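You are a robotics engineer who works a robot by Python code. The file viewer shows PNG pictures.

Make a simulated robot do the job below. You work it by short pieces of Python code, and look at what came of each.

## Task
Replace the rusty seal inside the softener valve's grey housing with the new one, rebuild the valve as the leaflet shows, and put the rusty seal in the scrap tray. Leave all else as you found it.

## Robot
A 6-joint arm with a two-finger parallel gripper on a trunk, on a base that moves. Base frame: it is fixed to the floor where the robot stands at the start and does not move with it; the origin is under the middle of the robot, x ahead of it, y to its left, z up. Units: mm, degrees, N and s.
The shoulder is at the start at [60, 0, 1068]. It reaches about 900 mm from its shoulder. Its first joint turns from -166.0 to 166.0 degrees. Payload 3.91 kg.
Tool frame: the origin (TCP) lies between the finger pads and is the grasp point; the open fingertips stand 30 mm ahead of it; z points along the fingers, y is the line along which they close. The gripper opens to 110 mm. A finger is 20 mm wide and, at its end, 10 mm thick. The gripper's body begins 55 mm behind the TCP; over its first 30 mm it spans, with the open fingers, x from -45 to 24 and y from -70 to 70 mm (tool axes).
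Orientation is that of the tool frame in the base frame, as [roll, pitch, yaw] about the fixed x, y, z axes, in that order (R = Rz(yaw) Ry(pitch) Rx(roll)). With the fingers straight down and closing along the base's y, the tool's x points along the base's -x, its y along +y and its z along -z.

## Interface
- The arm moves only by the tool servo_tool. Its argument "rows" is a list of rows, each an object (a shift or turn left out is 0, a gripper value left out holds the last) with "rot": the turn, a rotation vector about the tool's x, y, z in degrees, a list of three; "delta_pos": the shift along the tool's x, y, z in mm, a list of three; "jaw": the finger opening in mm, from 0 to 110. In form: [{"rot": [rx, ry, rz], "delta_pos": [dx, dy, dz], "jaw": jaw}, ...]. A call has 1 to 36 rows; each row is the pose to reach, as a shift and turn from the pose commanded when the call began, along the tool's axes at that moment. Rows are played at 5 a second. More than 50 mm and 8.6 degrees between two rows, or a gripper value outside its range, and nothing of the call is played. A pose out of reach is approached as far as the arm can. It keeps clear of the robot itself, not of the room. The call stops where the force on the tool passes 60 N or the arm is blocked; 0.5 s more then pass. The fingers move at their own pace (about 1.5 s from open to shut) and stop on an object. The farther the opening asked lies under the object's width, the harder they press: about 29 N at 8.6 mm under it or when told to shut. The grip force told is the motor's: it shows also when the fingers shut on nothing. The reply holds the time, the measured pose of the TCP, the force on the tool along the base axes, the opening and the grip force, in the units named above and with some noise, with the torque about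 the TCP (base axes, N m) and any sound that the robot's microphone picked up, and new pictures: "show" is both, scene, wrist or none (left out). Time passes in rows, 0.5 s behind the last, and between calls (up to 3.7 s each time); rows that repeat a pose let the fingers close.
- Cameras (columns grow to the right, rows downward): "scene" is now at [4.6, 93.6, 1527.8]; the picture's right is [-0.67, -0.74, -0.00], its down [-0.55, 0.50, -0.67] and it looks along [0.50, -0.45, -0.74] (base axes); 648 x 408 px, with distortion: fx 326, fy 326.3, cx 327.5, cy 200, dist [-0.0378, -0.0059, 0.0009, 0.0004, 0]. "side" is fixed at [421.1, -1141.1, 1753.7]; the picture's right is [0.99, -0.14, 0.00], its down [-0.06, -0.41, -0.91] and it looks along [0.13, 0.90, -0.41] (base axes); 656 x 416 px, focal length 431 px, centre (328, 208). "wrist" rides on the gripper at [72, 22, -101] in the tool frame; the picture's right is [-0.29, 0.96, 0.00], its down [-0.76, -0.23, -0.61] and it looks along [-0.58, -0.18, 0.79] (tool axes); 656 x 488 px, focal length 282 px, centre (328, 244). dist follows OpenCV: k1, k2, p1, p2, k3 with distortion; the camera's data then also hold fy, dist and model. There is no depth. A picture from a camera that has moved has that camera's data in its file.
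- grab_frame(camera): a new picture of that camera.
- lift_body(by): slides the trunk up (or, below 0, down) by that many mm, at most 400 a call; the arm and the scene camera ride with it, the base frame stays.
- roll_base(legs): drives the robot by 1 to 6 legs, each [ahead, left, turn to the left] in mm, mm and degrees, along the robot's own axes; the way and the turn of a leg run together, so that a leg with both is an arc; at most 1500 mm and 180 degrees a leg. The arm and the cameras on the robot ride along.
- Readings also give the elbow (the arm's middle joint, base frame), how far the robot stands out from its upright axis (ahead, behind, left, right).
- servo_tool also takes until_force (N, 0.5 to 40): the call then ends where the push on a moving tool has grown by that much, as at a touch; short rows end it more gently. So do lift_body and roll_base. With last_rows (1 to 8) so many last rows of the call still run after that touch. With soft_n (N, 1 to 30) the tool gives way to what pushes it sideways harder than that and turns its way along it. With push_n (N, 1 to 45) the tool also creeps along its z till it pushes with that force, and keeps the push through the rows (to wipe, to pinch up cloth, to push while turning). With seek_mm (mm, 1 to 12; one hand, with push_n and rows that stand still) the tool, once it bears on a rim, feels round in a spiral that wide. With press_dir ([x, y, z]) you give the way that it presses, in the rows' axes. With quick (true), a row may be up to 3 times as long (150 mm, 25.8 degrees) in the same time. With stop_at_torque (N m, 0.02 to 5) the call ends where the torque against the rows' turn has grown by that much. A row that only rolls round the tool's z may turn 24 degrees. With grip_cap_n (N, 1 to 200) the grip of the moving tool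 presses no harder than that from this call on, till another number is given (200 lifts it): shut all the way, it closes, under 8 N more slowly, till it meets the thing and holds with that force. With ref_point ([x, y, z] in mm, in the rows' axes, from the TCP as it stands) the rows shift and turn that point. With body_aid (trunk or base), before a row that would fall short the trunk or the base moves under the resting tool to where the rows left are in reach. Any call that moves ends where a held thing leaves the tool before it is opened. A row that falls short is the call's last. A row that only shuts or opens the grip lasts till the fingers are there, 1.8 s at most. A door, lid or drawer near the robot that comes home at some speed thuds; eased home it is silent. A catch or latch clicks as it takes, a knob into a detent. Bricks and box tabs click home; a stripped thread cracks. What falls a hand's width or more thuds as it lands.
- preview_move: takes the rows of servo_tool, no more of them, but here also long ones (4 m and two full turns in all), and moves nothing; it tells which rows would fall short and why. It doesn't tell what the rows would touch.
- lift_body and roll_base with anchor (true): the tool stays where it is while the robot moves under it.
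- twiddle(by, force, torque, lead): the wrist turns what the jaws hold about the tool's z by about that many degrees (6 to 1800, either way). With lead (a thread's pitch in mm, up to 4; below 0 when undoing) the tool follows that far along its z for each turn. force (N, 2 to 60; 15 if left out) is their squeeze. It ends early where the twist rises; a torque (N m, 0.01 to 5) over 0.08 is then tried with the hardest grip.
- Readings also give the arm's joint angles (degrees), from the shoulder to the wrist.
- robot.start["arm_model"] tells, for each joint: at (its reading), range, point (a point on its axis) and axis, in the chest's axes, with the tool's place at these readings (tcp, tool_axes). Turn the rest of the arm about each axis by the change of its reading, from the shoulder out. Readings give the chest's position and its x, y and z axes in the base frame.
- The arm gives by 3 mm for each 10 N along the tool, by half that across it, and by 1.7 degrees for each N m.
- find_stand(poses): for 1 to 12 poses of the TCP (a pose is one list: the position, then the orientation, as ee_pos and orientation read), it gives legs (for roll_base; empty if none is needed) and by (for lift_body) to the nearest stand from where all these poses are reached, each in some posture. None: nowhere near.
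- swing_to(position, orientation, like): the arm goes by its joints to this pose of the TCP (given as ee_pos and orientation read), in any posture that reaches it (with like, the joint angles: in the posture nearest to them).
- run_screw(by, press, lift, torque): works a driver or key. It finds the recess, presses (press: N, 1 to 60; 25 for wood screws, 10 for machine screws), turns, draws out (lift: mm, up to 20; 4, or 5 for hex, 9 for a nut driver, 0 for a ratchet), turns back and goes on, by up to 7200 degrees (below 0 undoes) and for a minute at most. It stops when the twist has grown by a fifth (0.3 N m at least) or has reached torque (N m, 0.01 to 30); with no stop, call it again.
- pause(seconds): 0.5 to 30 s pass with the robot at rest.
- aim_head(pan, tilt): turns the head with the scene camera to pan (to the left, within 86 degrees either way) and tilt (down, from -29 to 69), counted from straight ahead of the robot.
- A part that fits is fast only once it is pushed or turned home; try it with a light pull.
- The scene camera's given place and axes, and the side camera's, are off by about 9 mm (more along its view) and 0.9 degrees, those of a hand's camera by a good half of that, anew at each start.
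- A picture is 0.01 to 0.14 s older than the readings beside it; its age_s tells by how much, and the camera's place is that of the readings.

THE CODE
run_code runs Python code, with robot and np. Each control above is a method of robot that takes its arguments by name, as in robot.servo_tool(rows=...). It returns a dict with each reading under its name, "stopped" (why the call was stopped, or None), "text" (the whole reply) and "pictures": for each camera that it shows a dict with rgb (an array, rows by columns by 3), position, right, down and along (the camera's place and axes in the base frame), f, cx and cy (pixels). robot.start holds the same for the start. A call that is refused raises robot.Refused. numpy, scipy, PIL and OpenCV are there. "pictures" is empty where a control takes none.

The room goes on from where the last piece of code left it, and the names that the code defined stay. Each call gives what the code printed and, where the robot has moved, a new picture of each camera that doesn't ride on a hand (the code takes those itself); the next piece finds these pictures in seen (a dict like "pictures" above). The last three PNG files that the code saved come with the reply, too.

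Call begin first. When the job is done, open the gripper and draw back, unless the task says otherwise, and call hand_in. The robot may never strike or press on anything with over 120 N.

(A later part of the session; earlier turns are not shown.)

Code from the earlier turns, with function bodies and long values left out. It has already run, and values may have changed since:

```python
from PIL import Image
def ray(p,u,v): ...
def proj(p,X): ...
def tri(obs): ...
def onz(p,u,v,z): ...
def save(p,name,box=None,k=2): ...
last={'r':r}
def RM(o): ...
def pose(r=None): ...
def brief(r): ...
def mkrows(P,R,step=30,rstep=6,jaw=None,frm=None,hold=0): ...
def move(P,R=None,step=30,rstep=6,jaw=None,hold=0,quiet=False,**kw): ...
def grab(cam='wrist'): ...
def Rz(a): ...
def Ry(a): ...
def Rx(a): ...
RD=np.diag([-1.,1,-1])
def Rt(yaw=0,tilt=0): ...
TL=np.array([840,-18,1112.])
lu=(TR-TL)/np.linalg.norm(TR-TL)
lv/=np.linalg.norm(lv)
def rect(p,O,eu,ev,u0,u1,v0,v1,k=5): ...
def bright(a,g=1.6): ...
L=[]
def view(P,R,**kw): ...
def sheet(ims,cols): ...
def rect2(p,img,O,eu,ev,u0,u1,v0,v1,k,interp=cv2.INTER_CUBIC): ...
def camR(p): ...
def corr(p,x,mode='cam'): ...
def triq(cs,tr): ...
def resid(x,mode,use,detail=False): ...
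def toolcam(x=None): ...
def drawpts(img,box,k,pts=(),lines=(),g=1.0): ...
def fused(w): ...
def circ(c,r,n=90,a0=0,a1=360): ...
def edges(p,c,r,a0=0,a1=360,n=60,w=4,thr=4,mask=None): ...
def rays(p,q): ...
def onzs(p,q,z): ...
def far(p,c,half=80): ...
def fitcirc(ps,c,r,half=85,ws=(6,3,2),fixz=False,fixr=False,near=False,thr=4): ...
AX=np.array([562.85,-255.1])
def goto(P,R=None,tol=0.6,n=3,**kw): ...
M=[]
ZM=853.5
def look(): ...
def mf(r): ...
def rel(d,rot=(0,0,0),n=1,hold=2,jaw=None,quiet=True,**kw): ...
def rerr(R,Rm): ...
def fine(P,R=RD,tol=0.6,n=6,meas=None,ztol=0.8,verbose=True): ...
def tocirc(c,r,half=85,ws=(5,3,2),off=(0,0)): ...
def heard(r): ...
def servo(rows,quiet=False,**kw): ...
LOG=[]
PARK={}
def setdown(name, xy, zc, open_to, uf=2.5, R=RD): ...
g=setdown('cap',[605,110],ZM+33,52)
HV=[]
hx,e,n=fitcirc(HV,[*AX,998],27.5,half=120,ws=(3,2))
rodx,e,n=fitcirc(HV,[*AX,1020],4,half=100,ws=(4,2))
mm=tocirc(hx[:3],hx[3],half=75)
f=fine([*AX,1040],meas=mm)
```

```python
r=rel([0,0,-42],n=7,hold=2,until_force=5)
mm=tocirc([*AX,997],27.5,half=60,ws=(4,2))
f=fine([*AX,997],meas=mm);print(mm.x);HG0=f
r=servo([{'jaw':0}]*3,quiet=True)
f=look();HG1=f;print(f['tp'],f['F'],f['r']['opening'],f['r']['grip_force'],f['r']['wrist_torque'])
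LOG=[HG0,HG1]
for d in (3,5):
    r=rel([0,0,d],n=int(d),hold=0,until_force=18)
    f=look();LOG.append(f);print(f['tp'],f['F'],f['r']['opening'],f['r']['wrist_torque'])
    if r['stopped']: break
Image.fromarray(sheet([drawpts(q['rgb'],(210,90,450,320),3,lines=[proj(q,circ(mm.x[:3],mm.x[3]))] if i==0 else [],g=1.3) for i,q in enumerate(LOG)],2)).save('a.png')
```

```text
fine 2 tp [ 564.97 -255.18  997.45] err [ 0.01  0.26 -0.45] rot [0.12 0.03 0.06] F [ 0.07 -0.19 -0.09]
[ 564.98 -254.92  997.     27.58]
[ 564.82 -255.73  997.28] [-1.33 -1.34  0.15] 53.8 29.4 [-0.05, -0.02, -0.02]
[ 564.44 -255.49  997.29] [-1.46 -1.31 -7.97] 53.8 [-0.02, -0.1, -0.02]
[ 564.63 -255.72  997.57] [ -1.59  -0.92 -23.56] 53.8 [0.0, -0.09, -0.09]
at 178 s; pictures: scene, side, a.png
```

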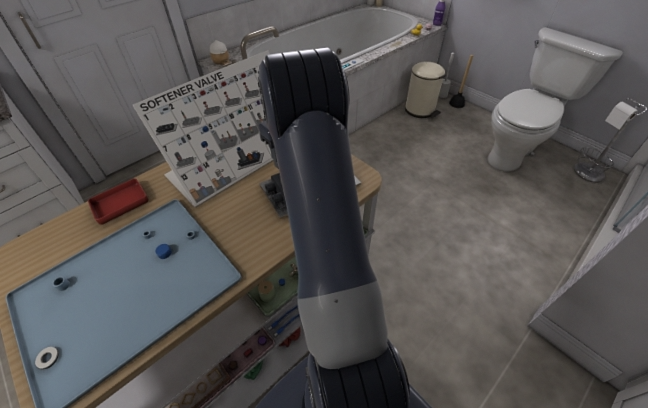

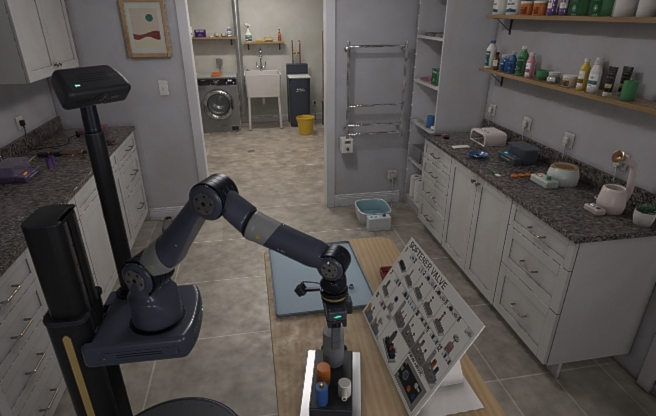

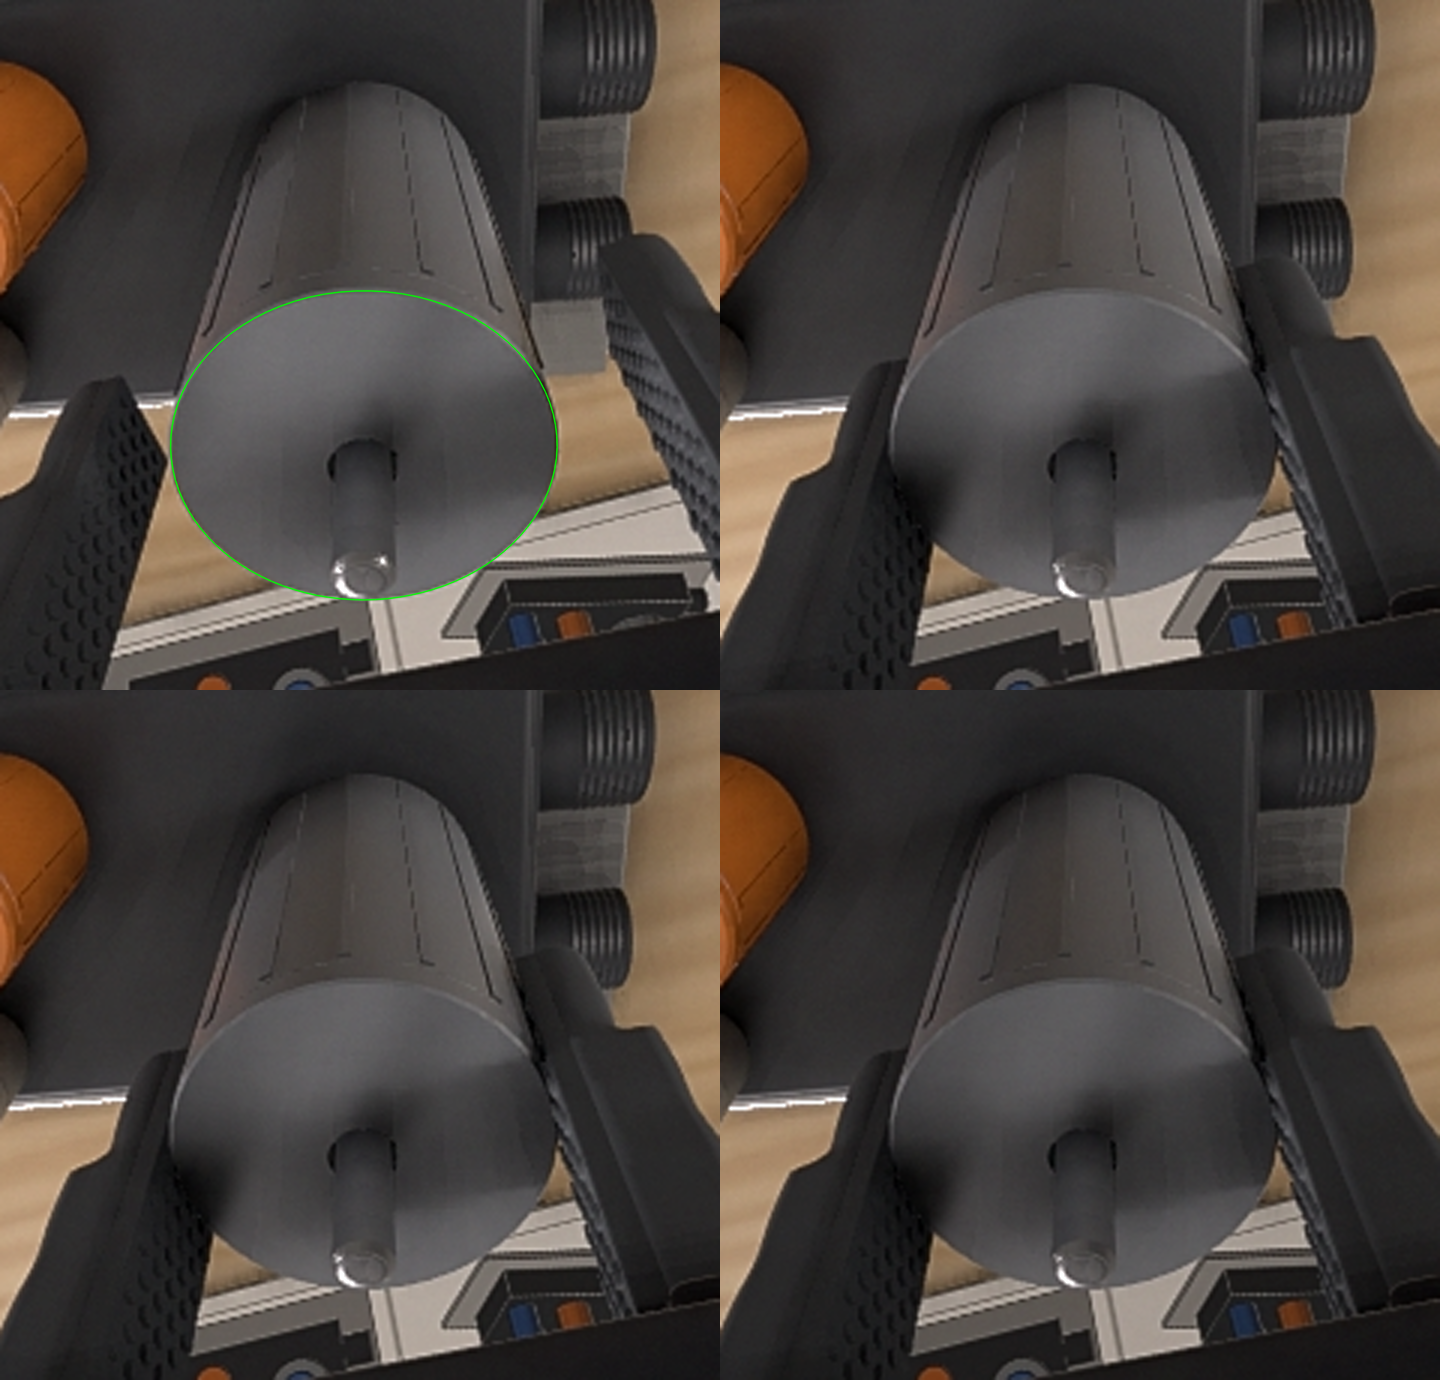

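```python
for i in range(4):
    r=rel([0,0,1],n=1,hold=1)
    f=look();print(f['tp'],f['F'],f['r']['opening'],f['r']['wrist_torque'])
    if r['stopped'] or f['F'][2]>-10: break
Image.fromarray(sheet([drawpts(q['rgb'],(210,60,450,320),3,g=1.3) for q in (HG1,f)],2)).save('a.png')
```

```text
[ 564.04 -256.24  999.16] [ -2.17  -1.51 -25.54] 53.8 [0.1, -0.11, -0.3]
[ 564.17 -256.47  999.61] [ -2.25  -1.19 -27.11] 53.8 [0.21, -0.14, -0.32]
[ 563.72 -256.6   999.41] [ -1.58  -3.41 -28.65] 53.8 [0.19, -0.11, -0.3]
[ 564.2  -256.03 1000.76] [ -1.35  -2.67 -28.47] 53.8 [0.29, -0.14, -0.23]
at 182 s; pictures: scene, side, a.png
```

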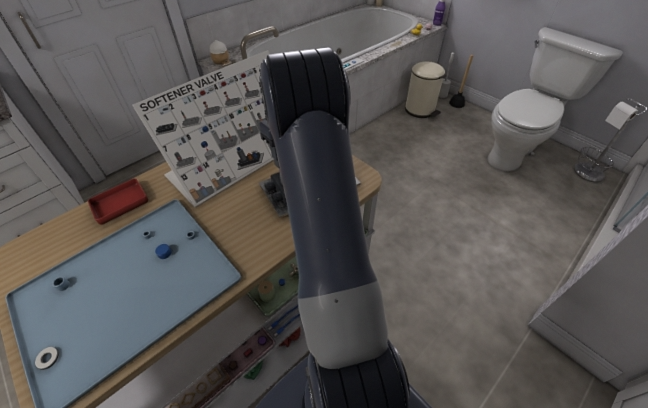

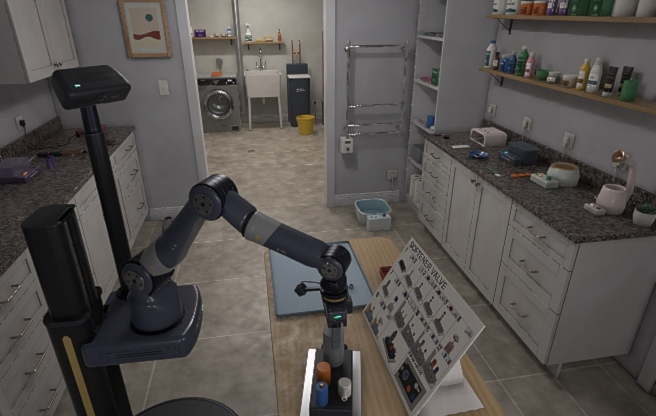

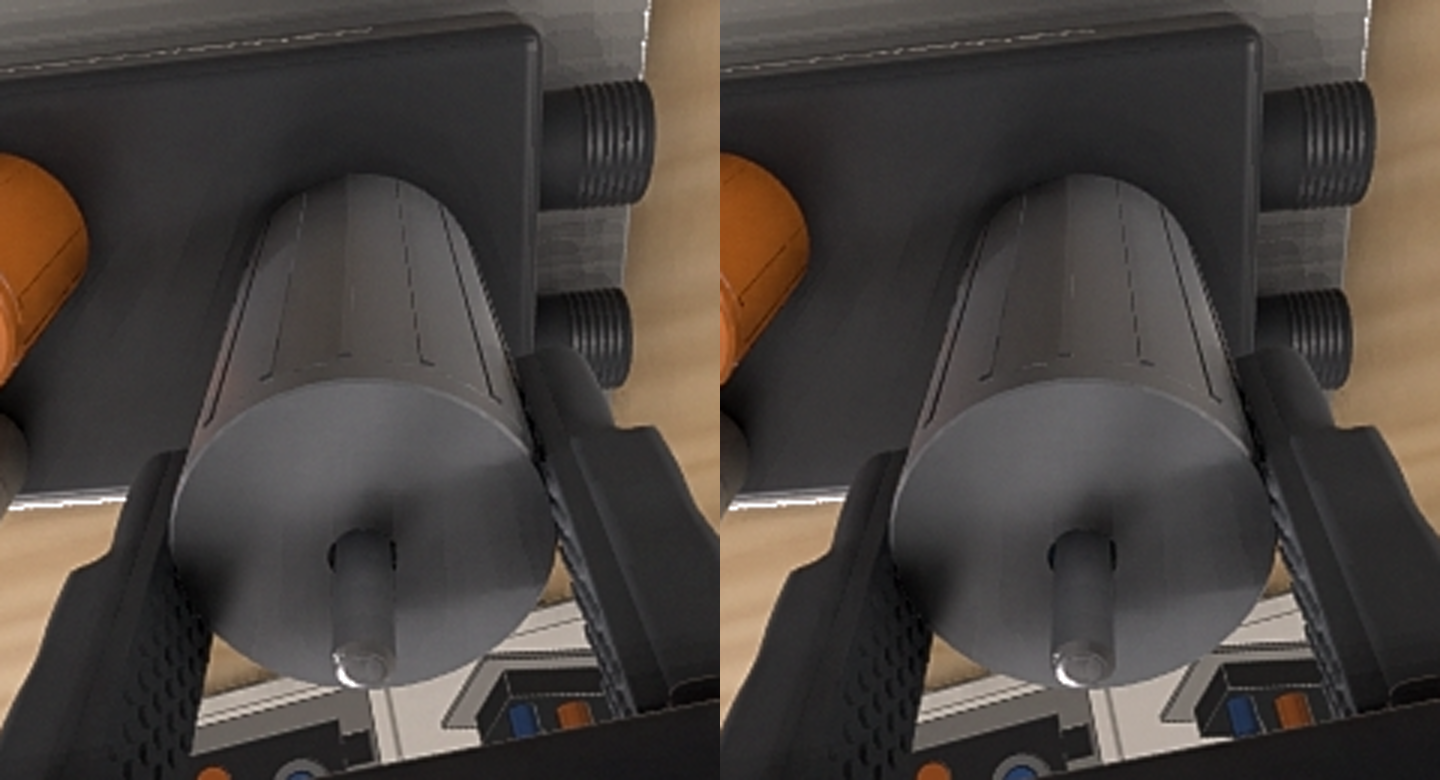

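```python
for d in (3,3,3,2,1):
    r=rel([0,0,-d],n=int(d),hold=1)
    f=look();print(f['tp'],f['F'],f['r']['opening'],f['r']['wrist_torque'])
    if f['F'][2]>-1.5: break
Image.fromarray(sheet([drawpts(q['rgb'],(0,0,656,340),1,g=1.3) for q in (HG1,f)],1)).save('a.png')
Image.fromarray(bright(rect(L[2],TL,lu,lv,-5,135,105,200,10),1.5)).save('b.png')
Image.fromarray(bright(rect(L[3],TL,lu,lv,-5,135,105,200,10),1.4)).save('c.png')
```

```text
[ 564.94 -255.84  999.1 ] [  0.28  -0.63 -24.82] 53.8 [0.07, -0.05, -0.21]
[ 564.78 -254.3   998.54] [ -2.37   4.77 -20.27] 53.8 [-0.11, -0.04, -0.21]
[ 564.75 -254.12  998.46] [ -1.14   2.46 -15.9 ] 53.8 [-0.11, 0.01, -0.17]
[ 564.8  -254.13  998.46] [-2.12  2.83 -9.47] 53.8 [-0.05, 0.08, -0.2]
[ 564.8  -254.13  998.46] [-2.88  2.67 -7.39] 53.8 [-0.02, 0.11, -0.18]
at 189 s; pictures: scene, side, a.png, b.png, c.png
```

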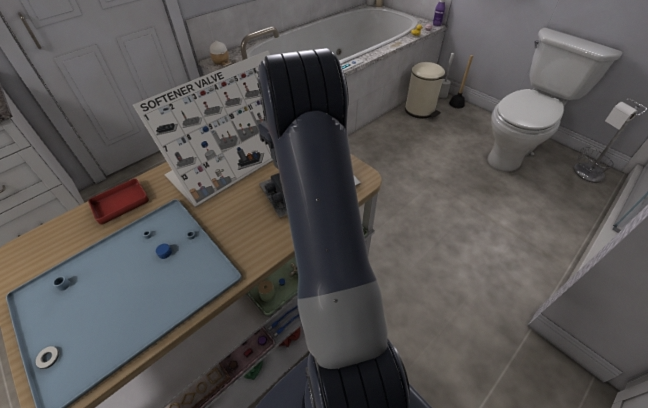

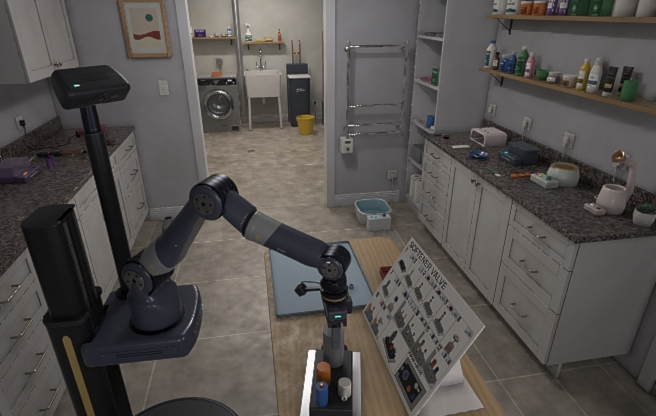

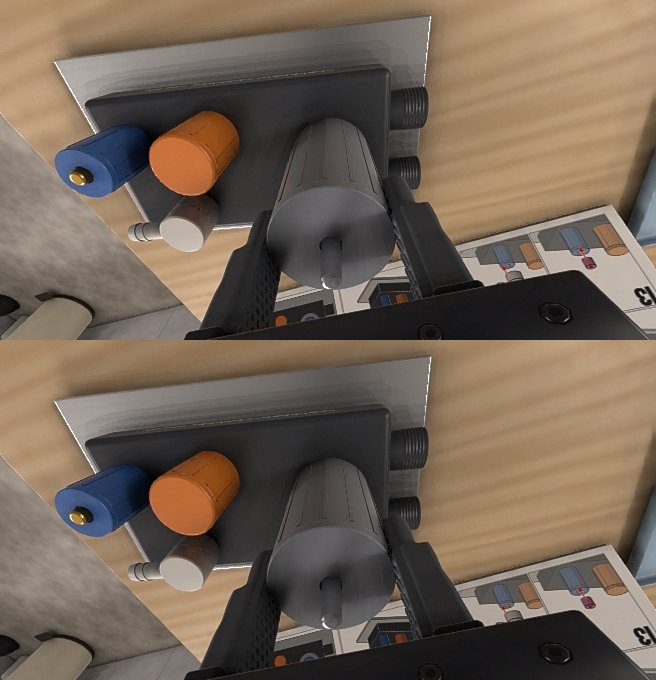

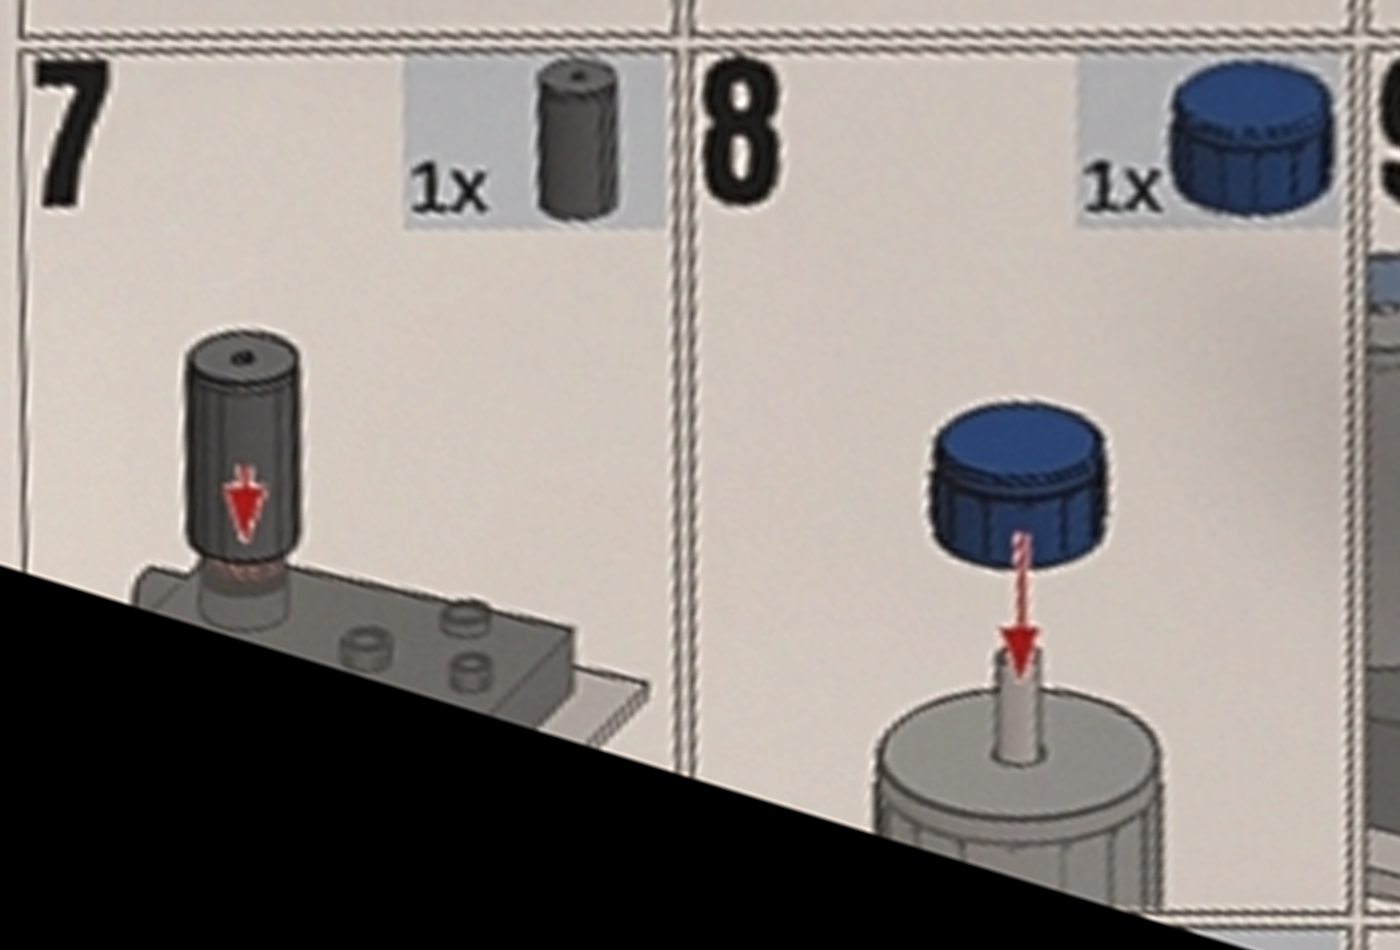

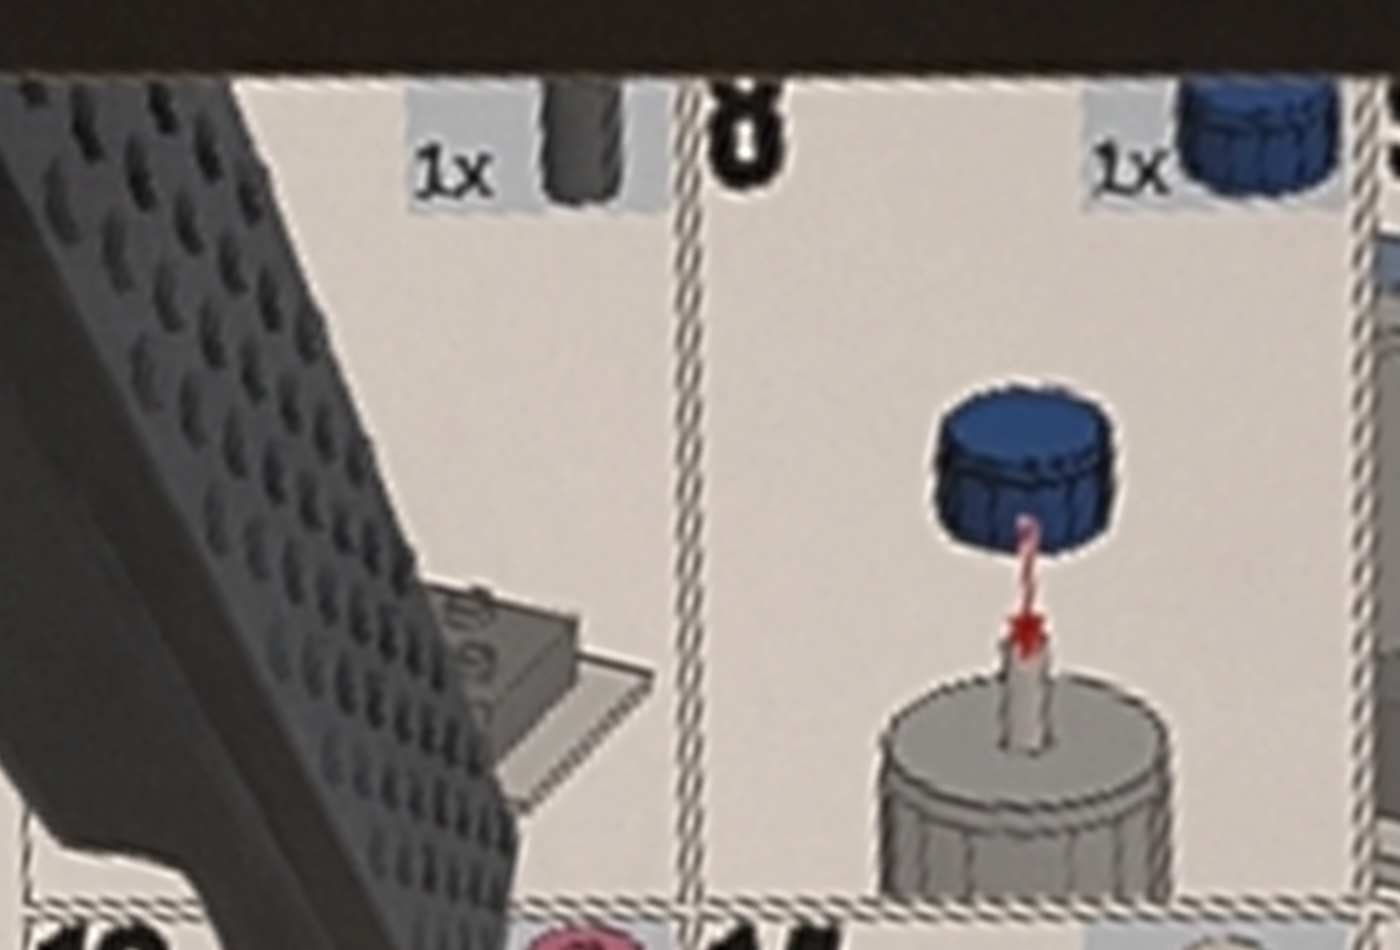

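```python
def relax(n=4,fz=0):
    for i in range(n):
        f=look();F=f['F']-np.array([0,0,fz])
        if np.abs(F).max()<1.2: break
        rel(F*np.array([.15,.15,.3])*0.8,hold=1)
    f=look();print('relaxed',f['tp'],f['F'],f['r']['wrist_torque']);return f
f0=relax()
rows=[{'rot':[0,0,-1.5*i]} for i in range(1,15)]
r=servo(rows,stop_at_torque=0.5)
f=look();print(f['tp'],f['F'],f['r']['wrist_torque'],rerr(f['tR'],RD))
Image.fromarray(sheet([drawpts(q['rgb'],(0,0,656,340),2,g=1.3) for q in (f0,f)],1)).save('a.png')
```

```text
relaxed [ 563.8  -253.38  998.17] [-0.03  1.03  2.65] [-0.01, 0.16, -0.18]
t 196.2 pos [563.7, -253.5, 998.8] ori [-179.9, 0.0, -159.2] F [1.4, -0.3, 2.8] T [0.13, 0.19, -0.16] open 53.8 grip 28.5 stop None
    ["joints allow a turn about the tool's z of: [220.0, -120.0]"]
[ 564.39 -253.6   998.64] [ 1.36 -0.2   3.35] [0.09, 0.16, -0.15] [-0.16 -0.07 20.82]
at 197 s; pictures: scene, side, a.png
```

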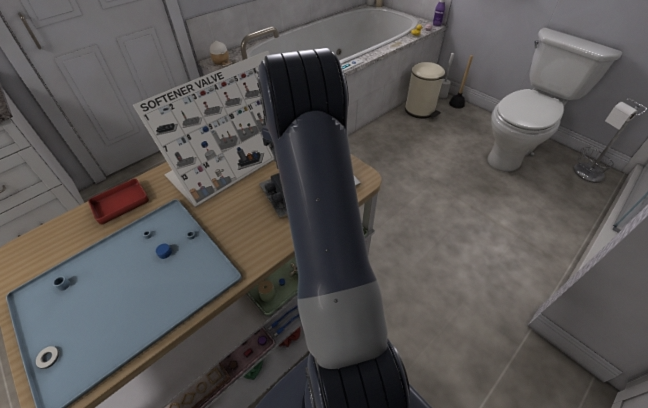

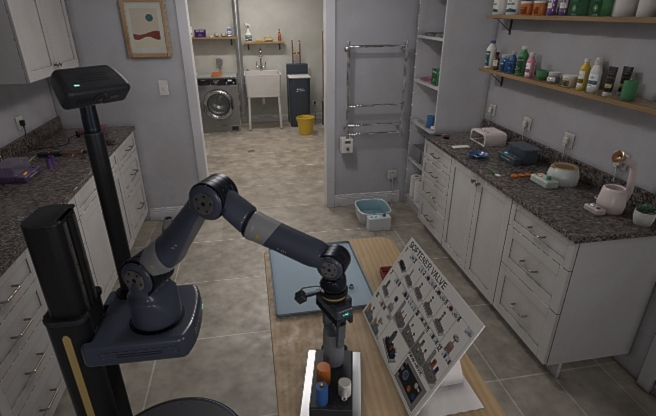

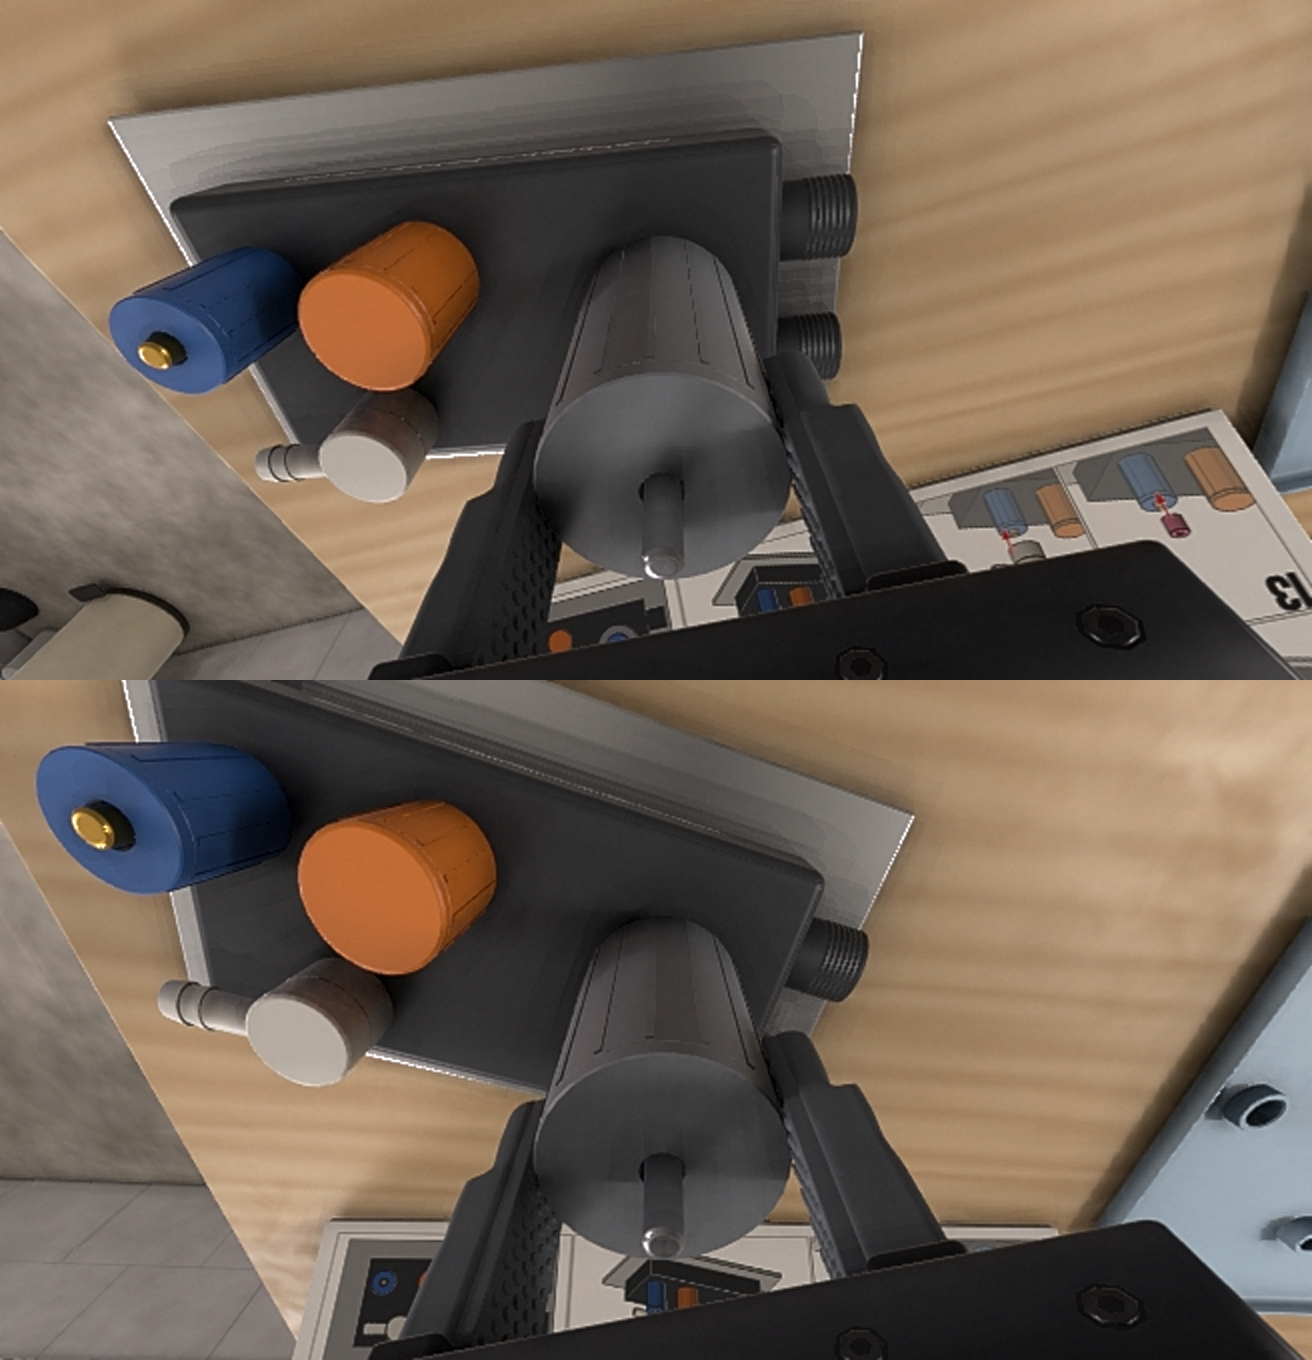

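```python
rel([0,0,2],n=2,hold=1);f=look();print(f['tp'],f['F'])
def yaw(f): return float(np.degrees(np.arctan2(-f['tR'][1,0],-f['tR'][0,0])))
for k_ in range(5):
    r=servo([{'rot':[0,0,-1.5*i]} for i in range(1,11)],stop_at_torque=0.4,quiet=True)
    f=look();print(round(yaw(f),1),f['tp'],f['F'],f['r']['wrist_torque'])
    if r['stopped'] or heard(r): break
save(f,'a.png')
```

```text
[ 564.39 -253.61  998.64] [ 0.95 -2.34  2.24]
35.9 [ 564.3  -253.71  998.19] [ 2.51 -0.78  1.09] [-0.14, -0.18, -0.04]
50.9 [ 564.4  -254.2   998.39] [ 2.85 -0.94  1.06] [-0.14, -0.23, -0.07]
65.9 [ 564.37 -254.32  997.94] [5.22 0.44 3.11] [0.05, 0.05, -0.06]
81.2 [ 564.33 -253.82  998.15] [ 3.89 -1.45  3.32] [0.09, 0.06, -0.06]
96.1 [ 563.96 -253.85  998.17] [ 4.08 -1.26  5.17] [0.07, 0.08, -0.06]
at 212 s; pictures: scene, side, a.png
```

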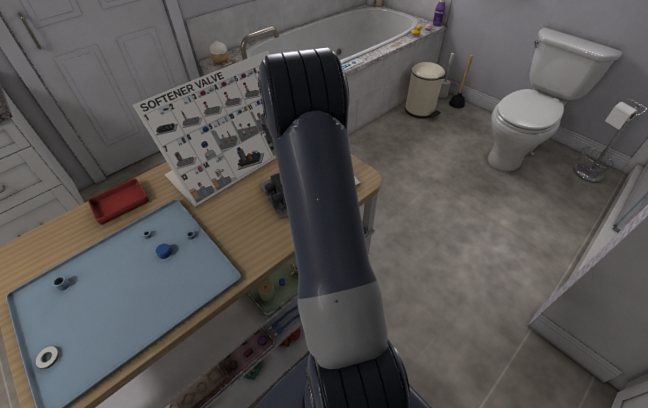

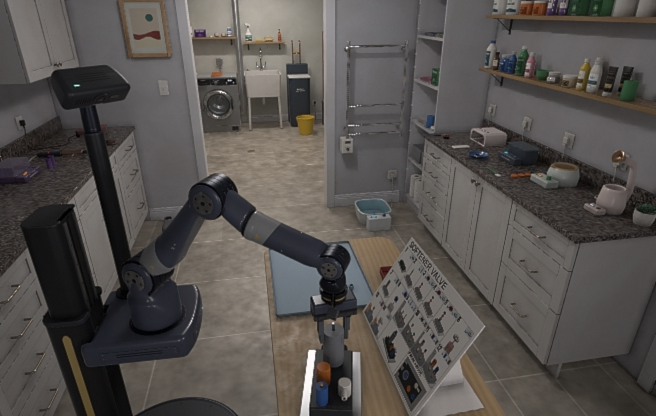

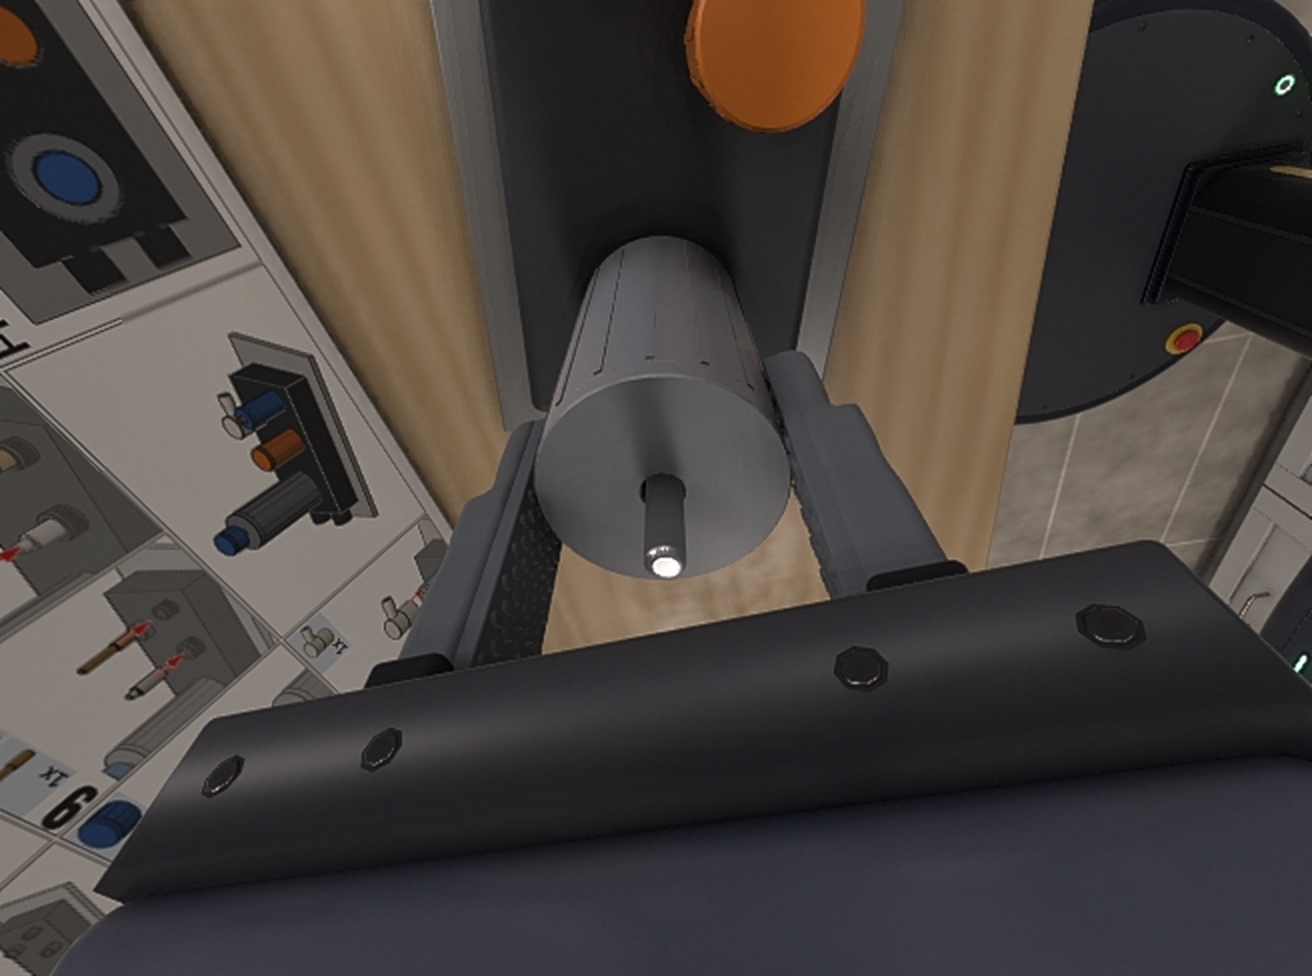

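```python
f=relax()
for d in (2,2,2):
    r=rel([0,0,d],n=int(d),hold=0,until_force=8)
    f=look();print(f['tp'],f['F'],f['r']['opening'],f['r']['wrist_torque'])
    if r['stopped'] or f['F'][2]<-8: break
save(f,'a.png')
```

```text
relaxed [ 563.98 -253.88  998.18] [ 1.7   1.25 -0.53] [0.02, -0.02, -0.03]
[ 564.1  -253.88  998.18] [-2.44  0.79 -4.87] 53.8 [-0.02, -0.08, 0.02]
[ 564.09 -253.88  998.18] [-2.69  0.96 -8.76] 53.8 [-0.04, -0.16, 0.0]
at 219 s; pictures: scene, side, a.png
```

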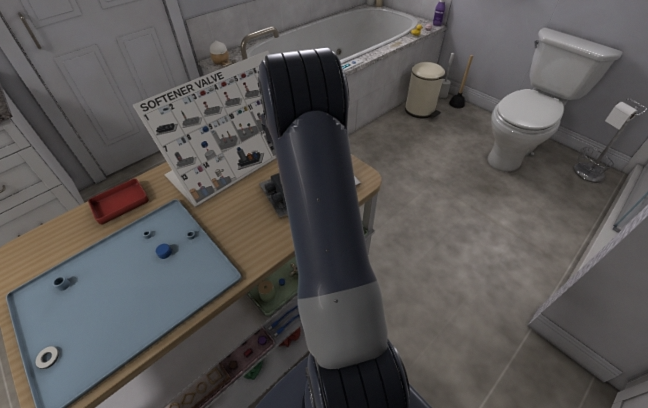

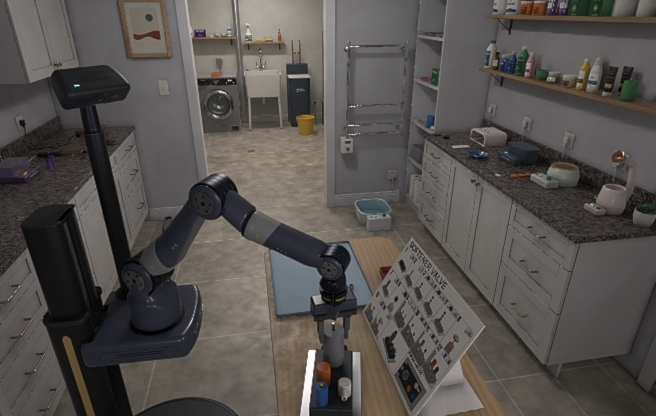

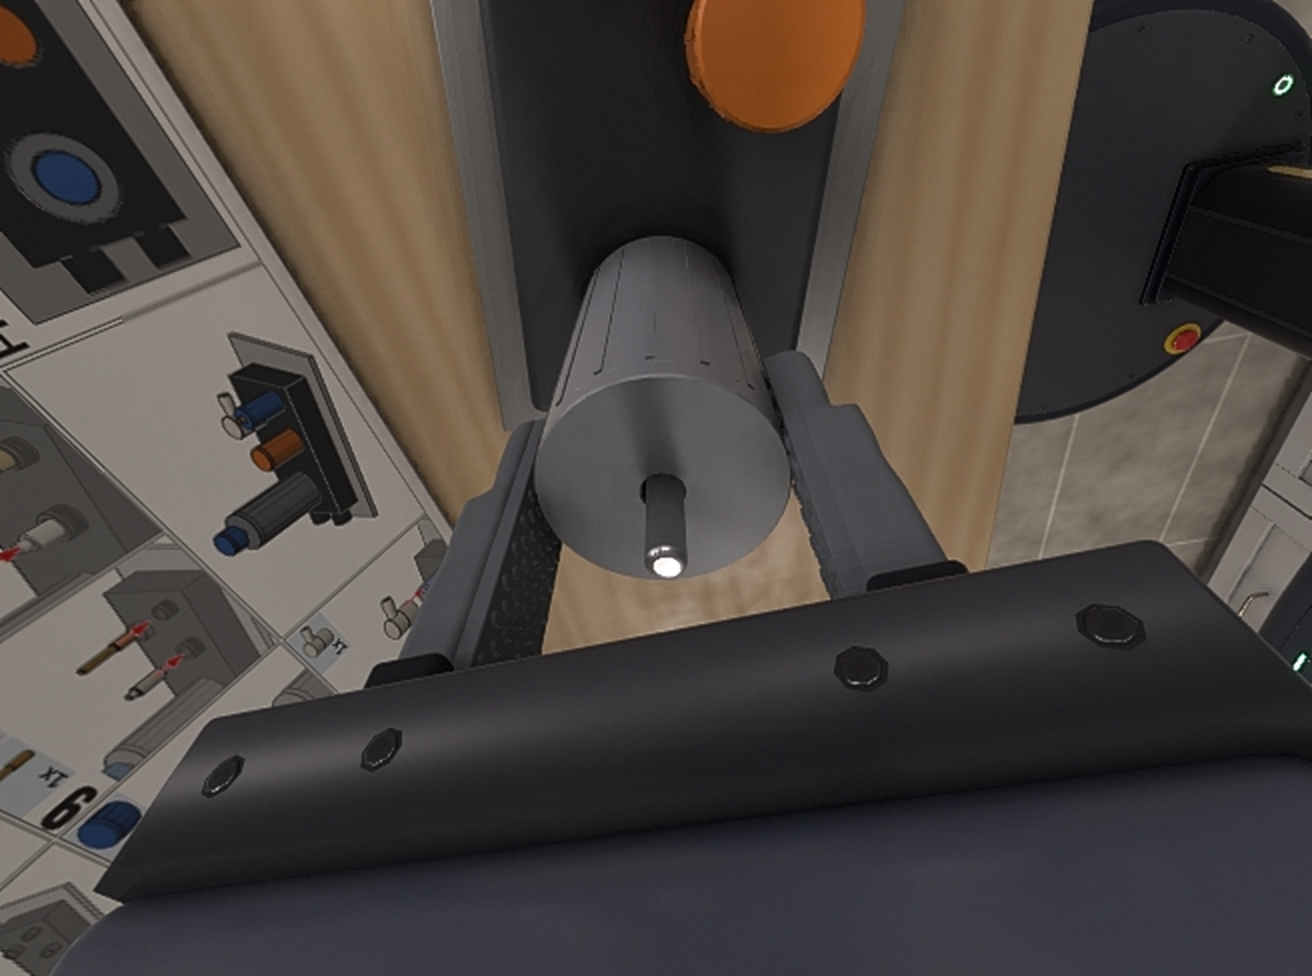

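```python
rel([-0.2,0,-1],hold=1)
for k_ in range(3):
    r=servo([{'rot':[0,0,-1.5*i]} for i in range(1,10)],stop_at_torque=0.4,quiet=True)
    f=look();print(round(yaw(f),1),f['tp'],f['F'],f['r']['wrist_torque'])
    if r['stopped'] or heard(r): break
print(f['r']['text'])
save(f,'a.png')
```

```text
109.6 [ 563.83 -254.34  998.2 ] [-2.3  -1.04 -7.02] [-0.02, -0.04, -0.03]
123.0 [ 563.66 -254.16  998.86] [-2.29 -1.29 -6.82] [-0.05, -0.07, -0.06]
136.3 [ 563.23 -254.12  999.12] [-2.39 -0.98 -6.54] [0.0, -0.04, -0.04]
time: 226.8
ee_pos: [563.4, -253.8, 999.4]
orientation: [-180.0, 0.1, -43.6]
wrist_force: [-2.5, -2.1, -6.5]
mean force: [-2.39, -0.98, -6.54]
wrist_torque: [0.0, -0.04, -0.04]
opening: 53.8
grip_force: 28.8
joint angles: [26.9, 48.2, 0.0, 59.1, 0.2, 72.7, -163.3]
elbow: [283.9, -113.8, 1334.2]
joints allow a turn about the tool's z of: [330.0, 0.0]
trunk travel left (down, up): [-508.0, 82.0]
robot x, y, heading: [2.3, -1.8, -0.3]
stands out: [621.0, 296.0, 296.0, 346.0]
chest position: [0.2, -0.8, 1067.5]
chest axes: [[1.0, 0.0, -0.0011], [0.0, 1.0, 0.0004], [0.0011, -0.0004, 1.0]]
head pan, tilt: [-42.2, 48.0]
at 227 s; pictures: scene, side, a.png
```

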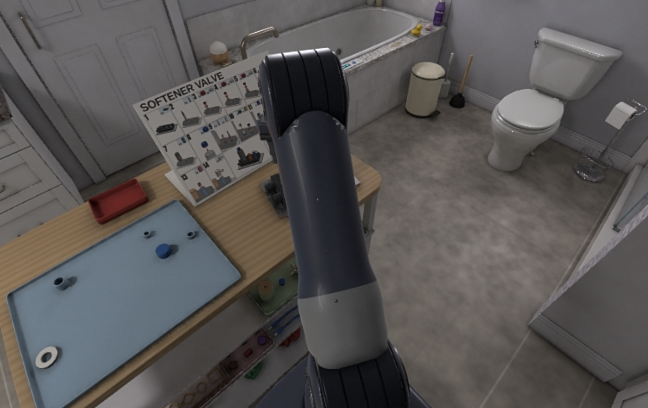

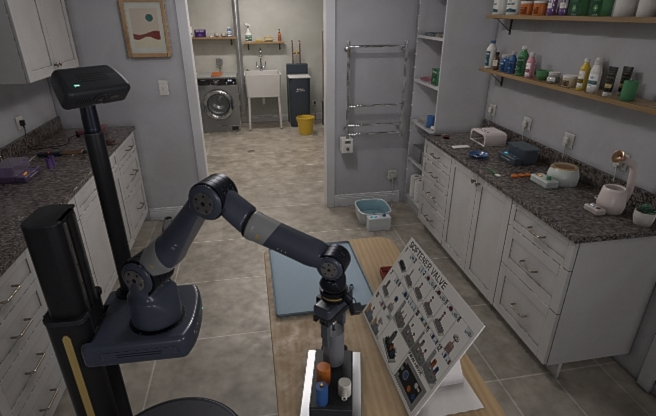

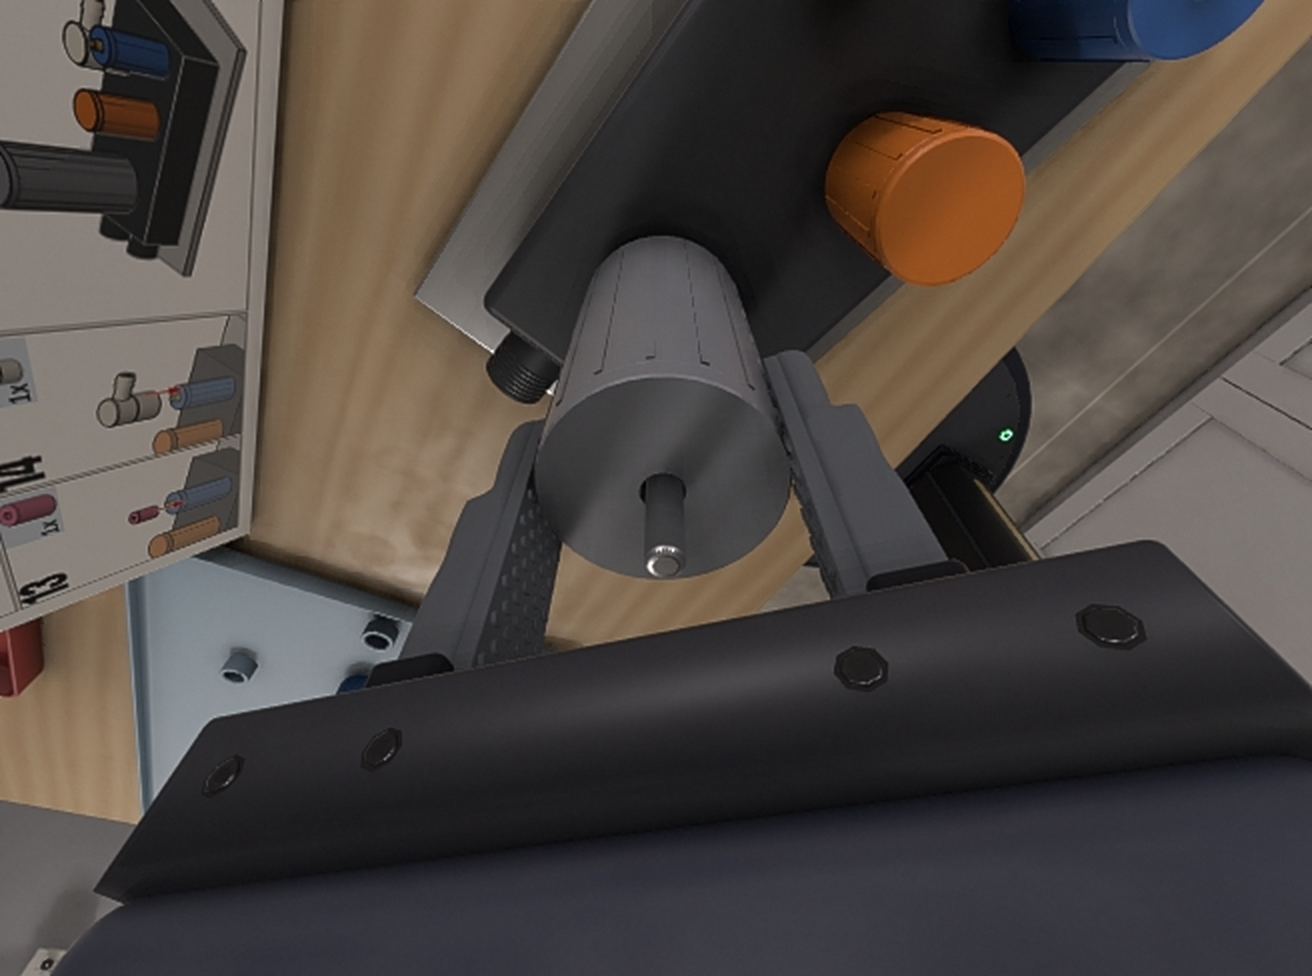

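```python
f=relax()
servo([{'jaw':74}]*2,quiet=True)
def spin(a,st=8,**kw):
    n=int(np.ceil(abs(a)/st));return servo([{'rot':[0,0,-a*i/n]} for i in range(1,n+1)]+[{'rot':[0,0,-a]}],quiet=True,**kw)
spin(-136);spin(-100)
mm=tocirc([*AX,998],27.5,half=60,ws=(4,2))
f=fine([*AX,998],Rt(-100),meas=mm);print(mm.x,yaw(f))
servo([{'jaw':0}]*3,quiet=True)
f=relax(fz=-5);TURN=136.3;y0=yaw(f)
for k_ in range(12):
    r=servo([{'rot':[0,0,-2*i]} for i in range(1,10)],stop_at_torque=0.4,quiet=True)
    f=look();print(round(TURN+yaw(f)-y0,1),f['tp'],f['F'],f['r']['wrist_torque'])
    if r['stopped'] or heard(r) or f['tp'][2]>1003: break
    if f['F'][2]>-4: rel([0,0,1],hold=1)
save(f,'a.png')
```

```text
relaxed [ 563.25 -254.09  999.12] [-0.62 -2.19 -0.14] [-0.04, -0.08, 0.02]
fine 2 tp [ 563.84 -256.07  998.51] err [ 0.24 -0.33 -0.51] rot [-0.03  0.28  0.24] F [ 0.19  0.09 -0.15]
[ 564.08 -256.4   998.     27.97] -100.23734513917442
relaxed [ 564.2  -254.98  997.09] [ 1.57  2.11 -4.88] [-0.01, -0.05, -0.01]
154.3 [ 564.82 -254.76  997.26] [-1.66 -1.14 -4.97] [-0.02, -0.05, 0.0]
172.2 [ 565.53 -255.83  997.24] [-1.82 -1.73 -4.21] [-0.03, -0.06, 0.0]
190.3 [ 564.94 -255.46  997.21] [ 1.43  1.51 -4.52] [0.0, -0.04, -0.01]
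208.2 [ 565.72 -255.5   997.49] [-0.78  3.07 -1.43] [-0.03, -0.07, -0.05]
226.1 [ 564.79 -255.03  997.16] [ 3.87  0.53 -5.8 ] [-0.01, 0.01, -0.04]
244.3 [ 564.64 -254.42  997.58] [ 3.4   0.12 -5.7 ] [0.02, 0.02, -0.09]
262.1 [ 564.64 -253.84  998.16] [ 0.95  3.79 -4.51] [0.17, 0.18, -0.03]
280.2 [ 564.57 -254.03  998.51] [ 2.8   4.88 -2.9 ] [0.17, 0.23, -0.05]
298.5 [ 565.01 -253.46  998.92] [ 2.56  4.6  -7.4 ] [0.13, 0.16, -0.06]
316.3 [ 563.63 -252.93  998.93] [ 0.41  2.9  -4.8 ] [0.13, 0.16, -0.02]
334.2 [ 563.28 -253.65  999.12] [-1.03  6.16 -4.41] [0.13, 0.12, -0.03]
352.5 [ 563.75 -253.97  999.21] [ 1.11  3.37 -4.77] [-0.04, 0.38, -0.04]
at 280 s; pictures: scene, side, a.png
```

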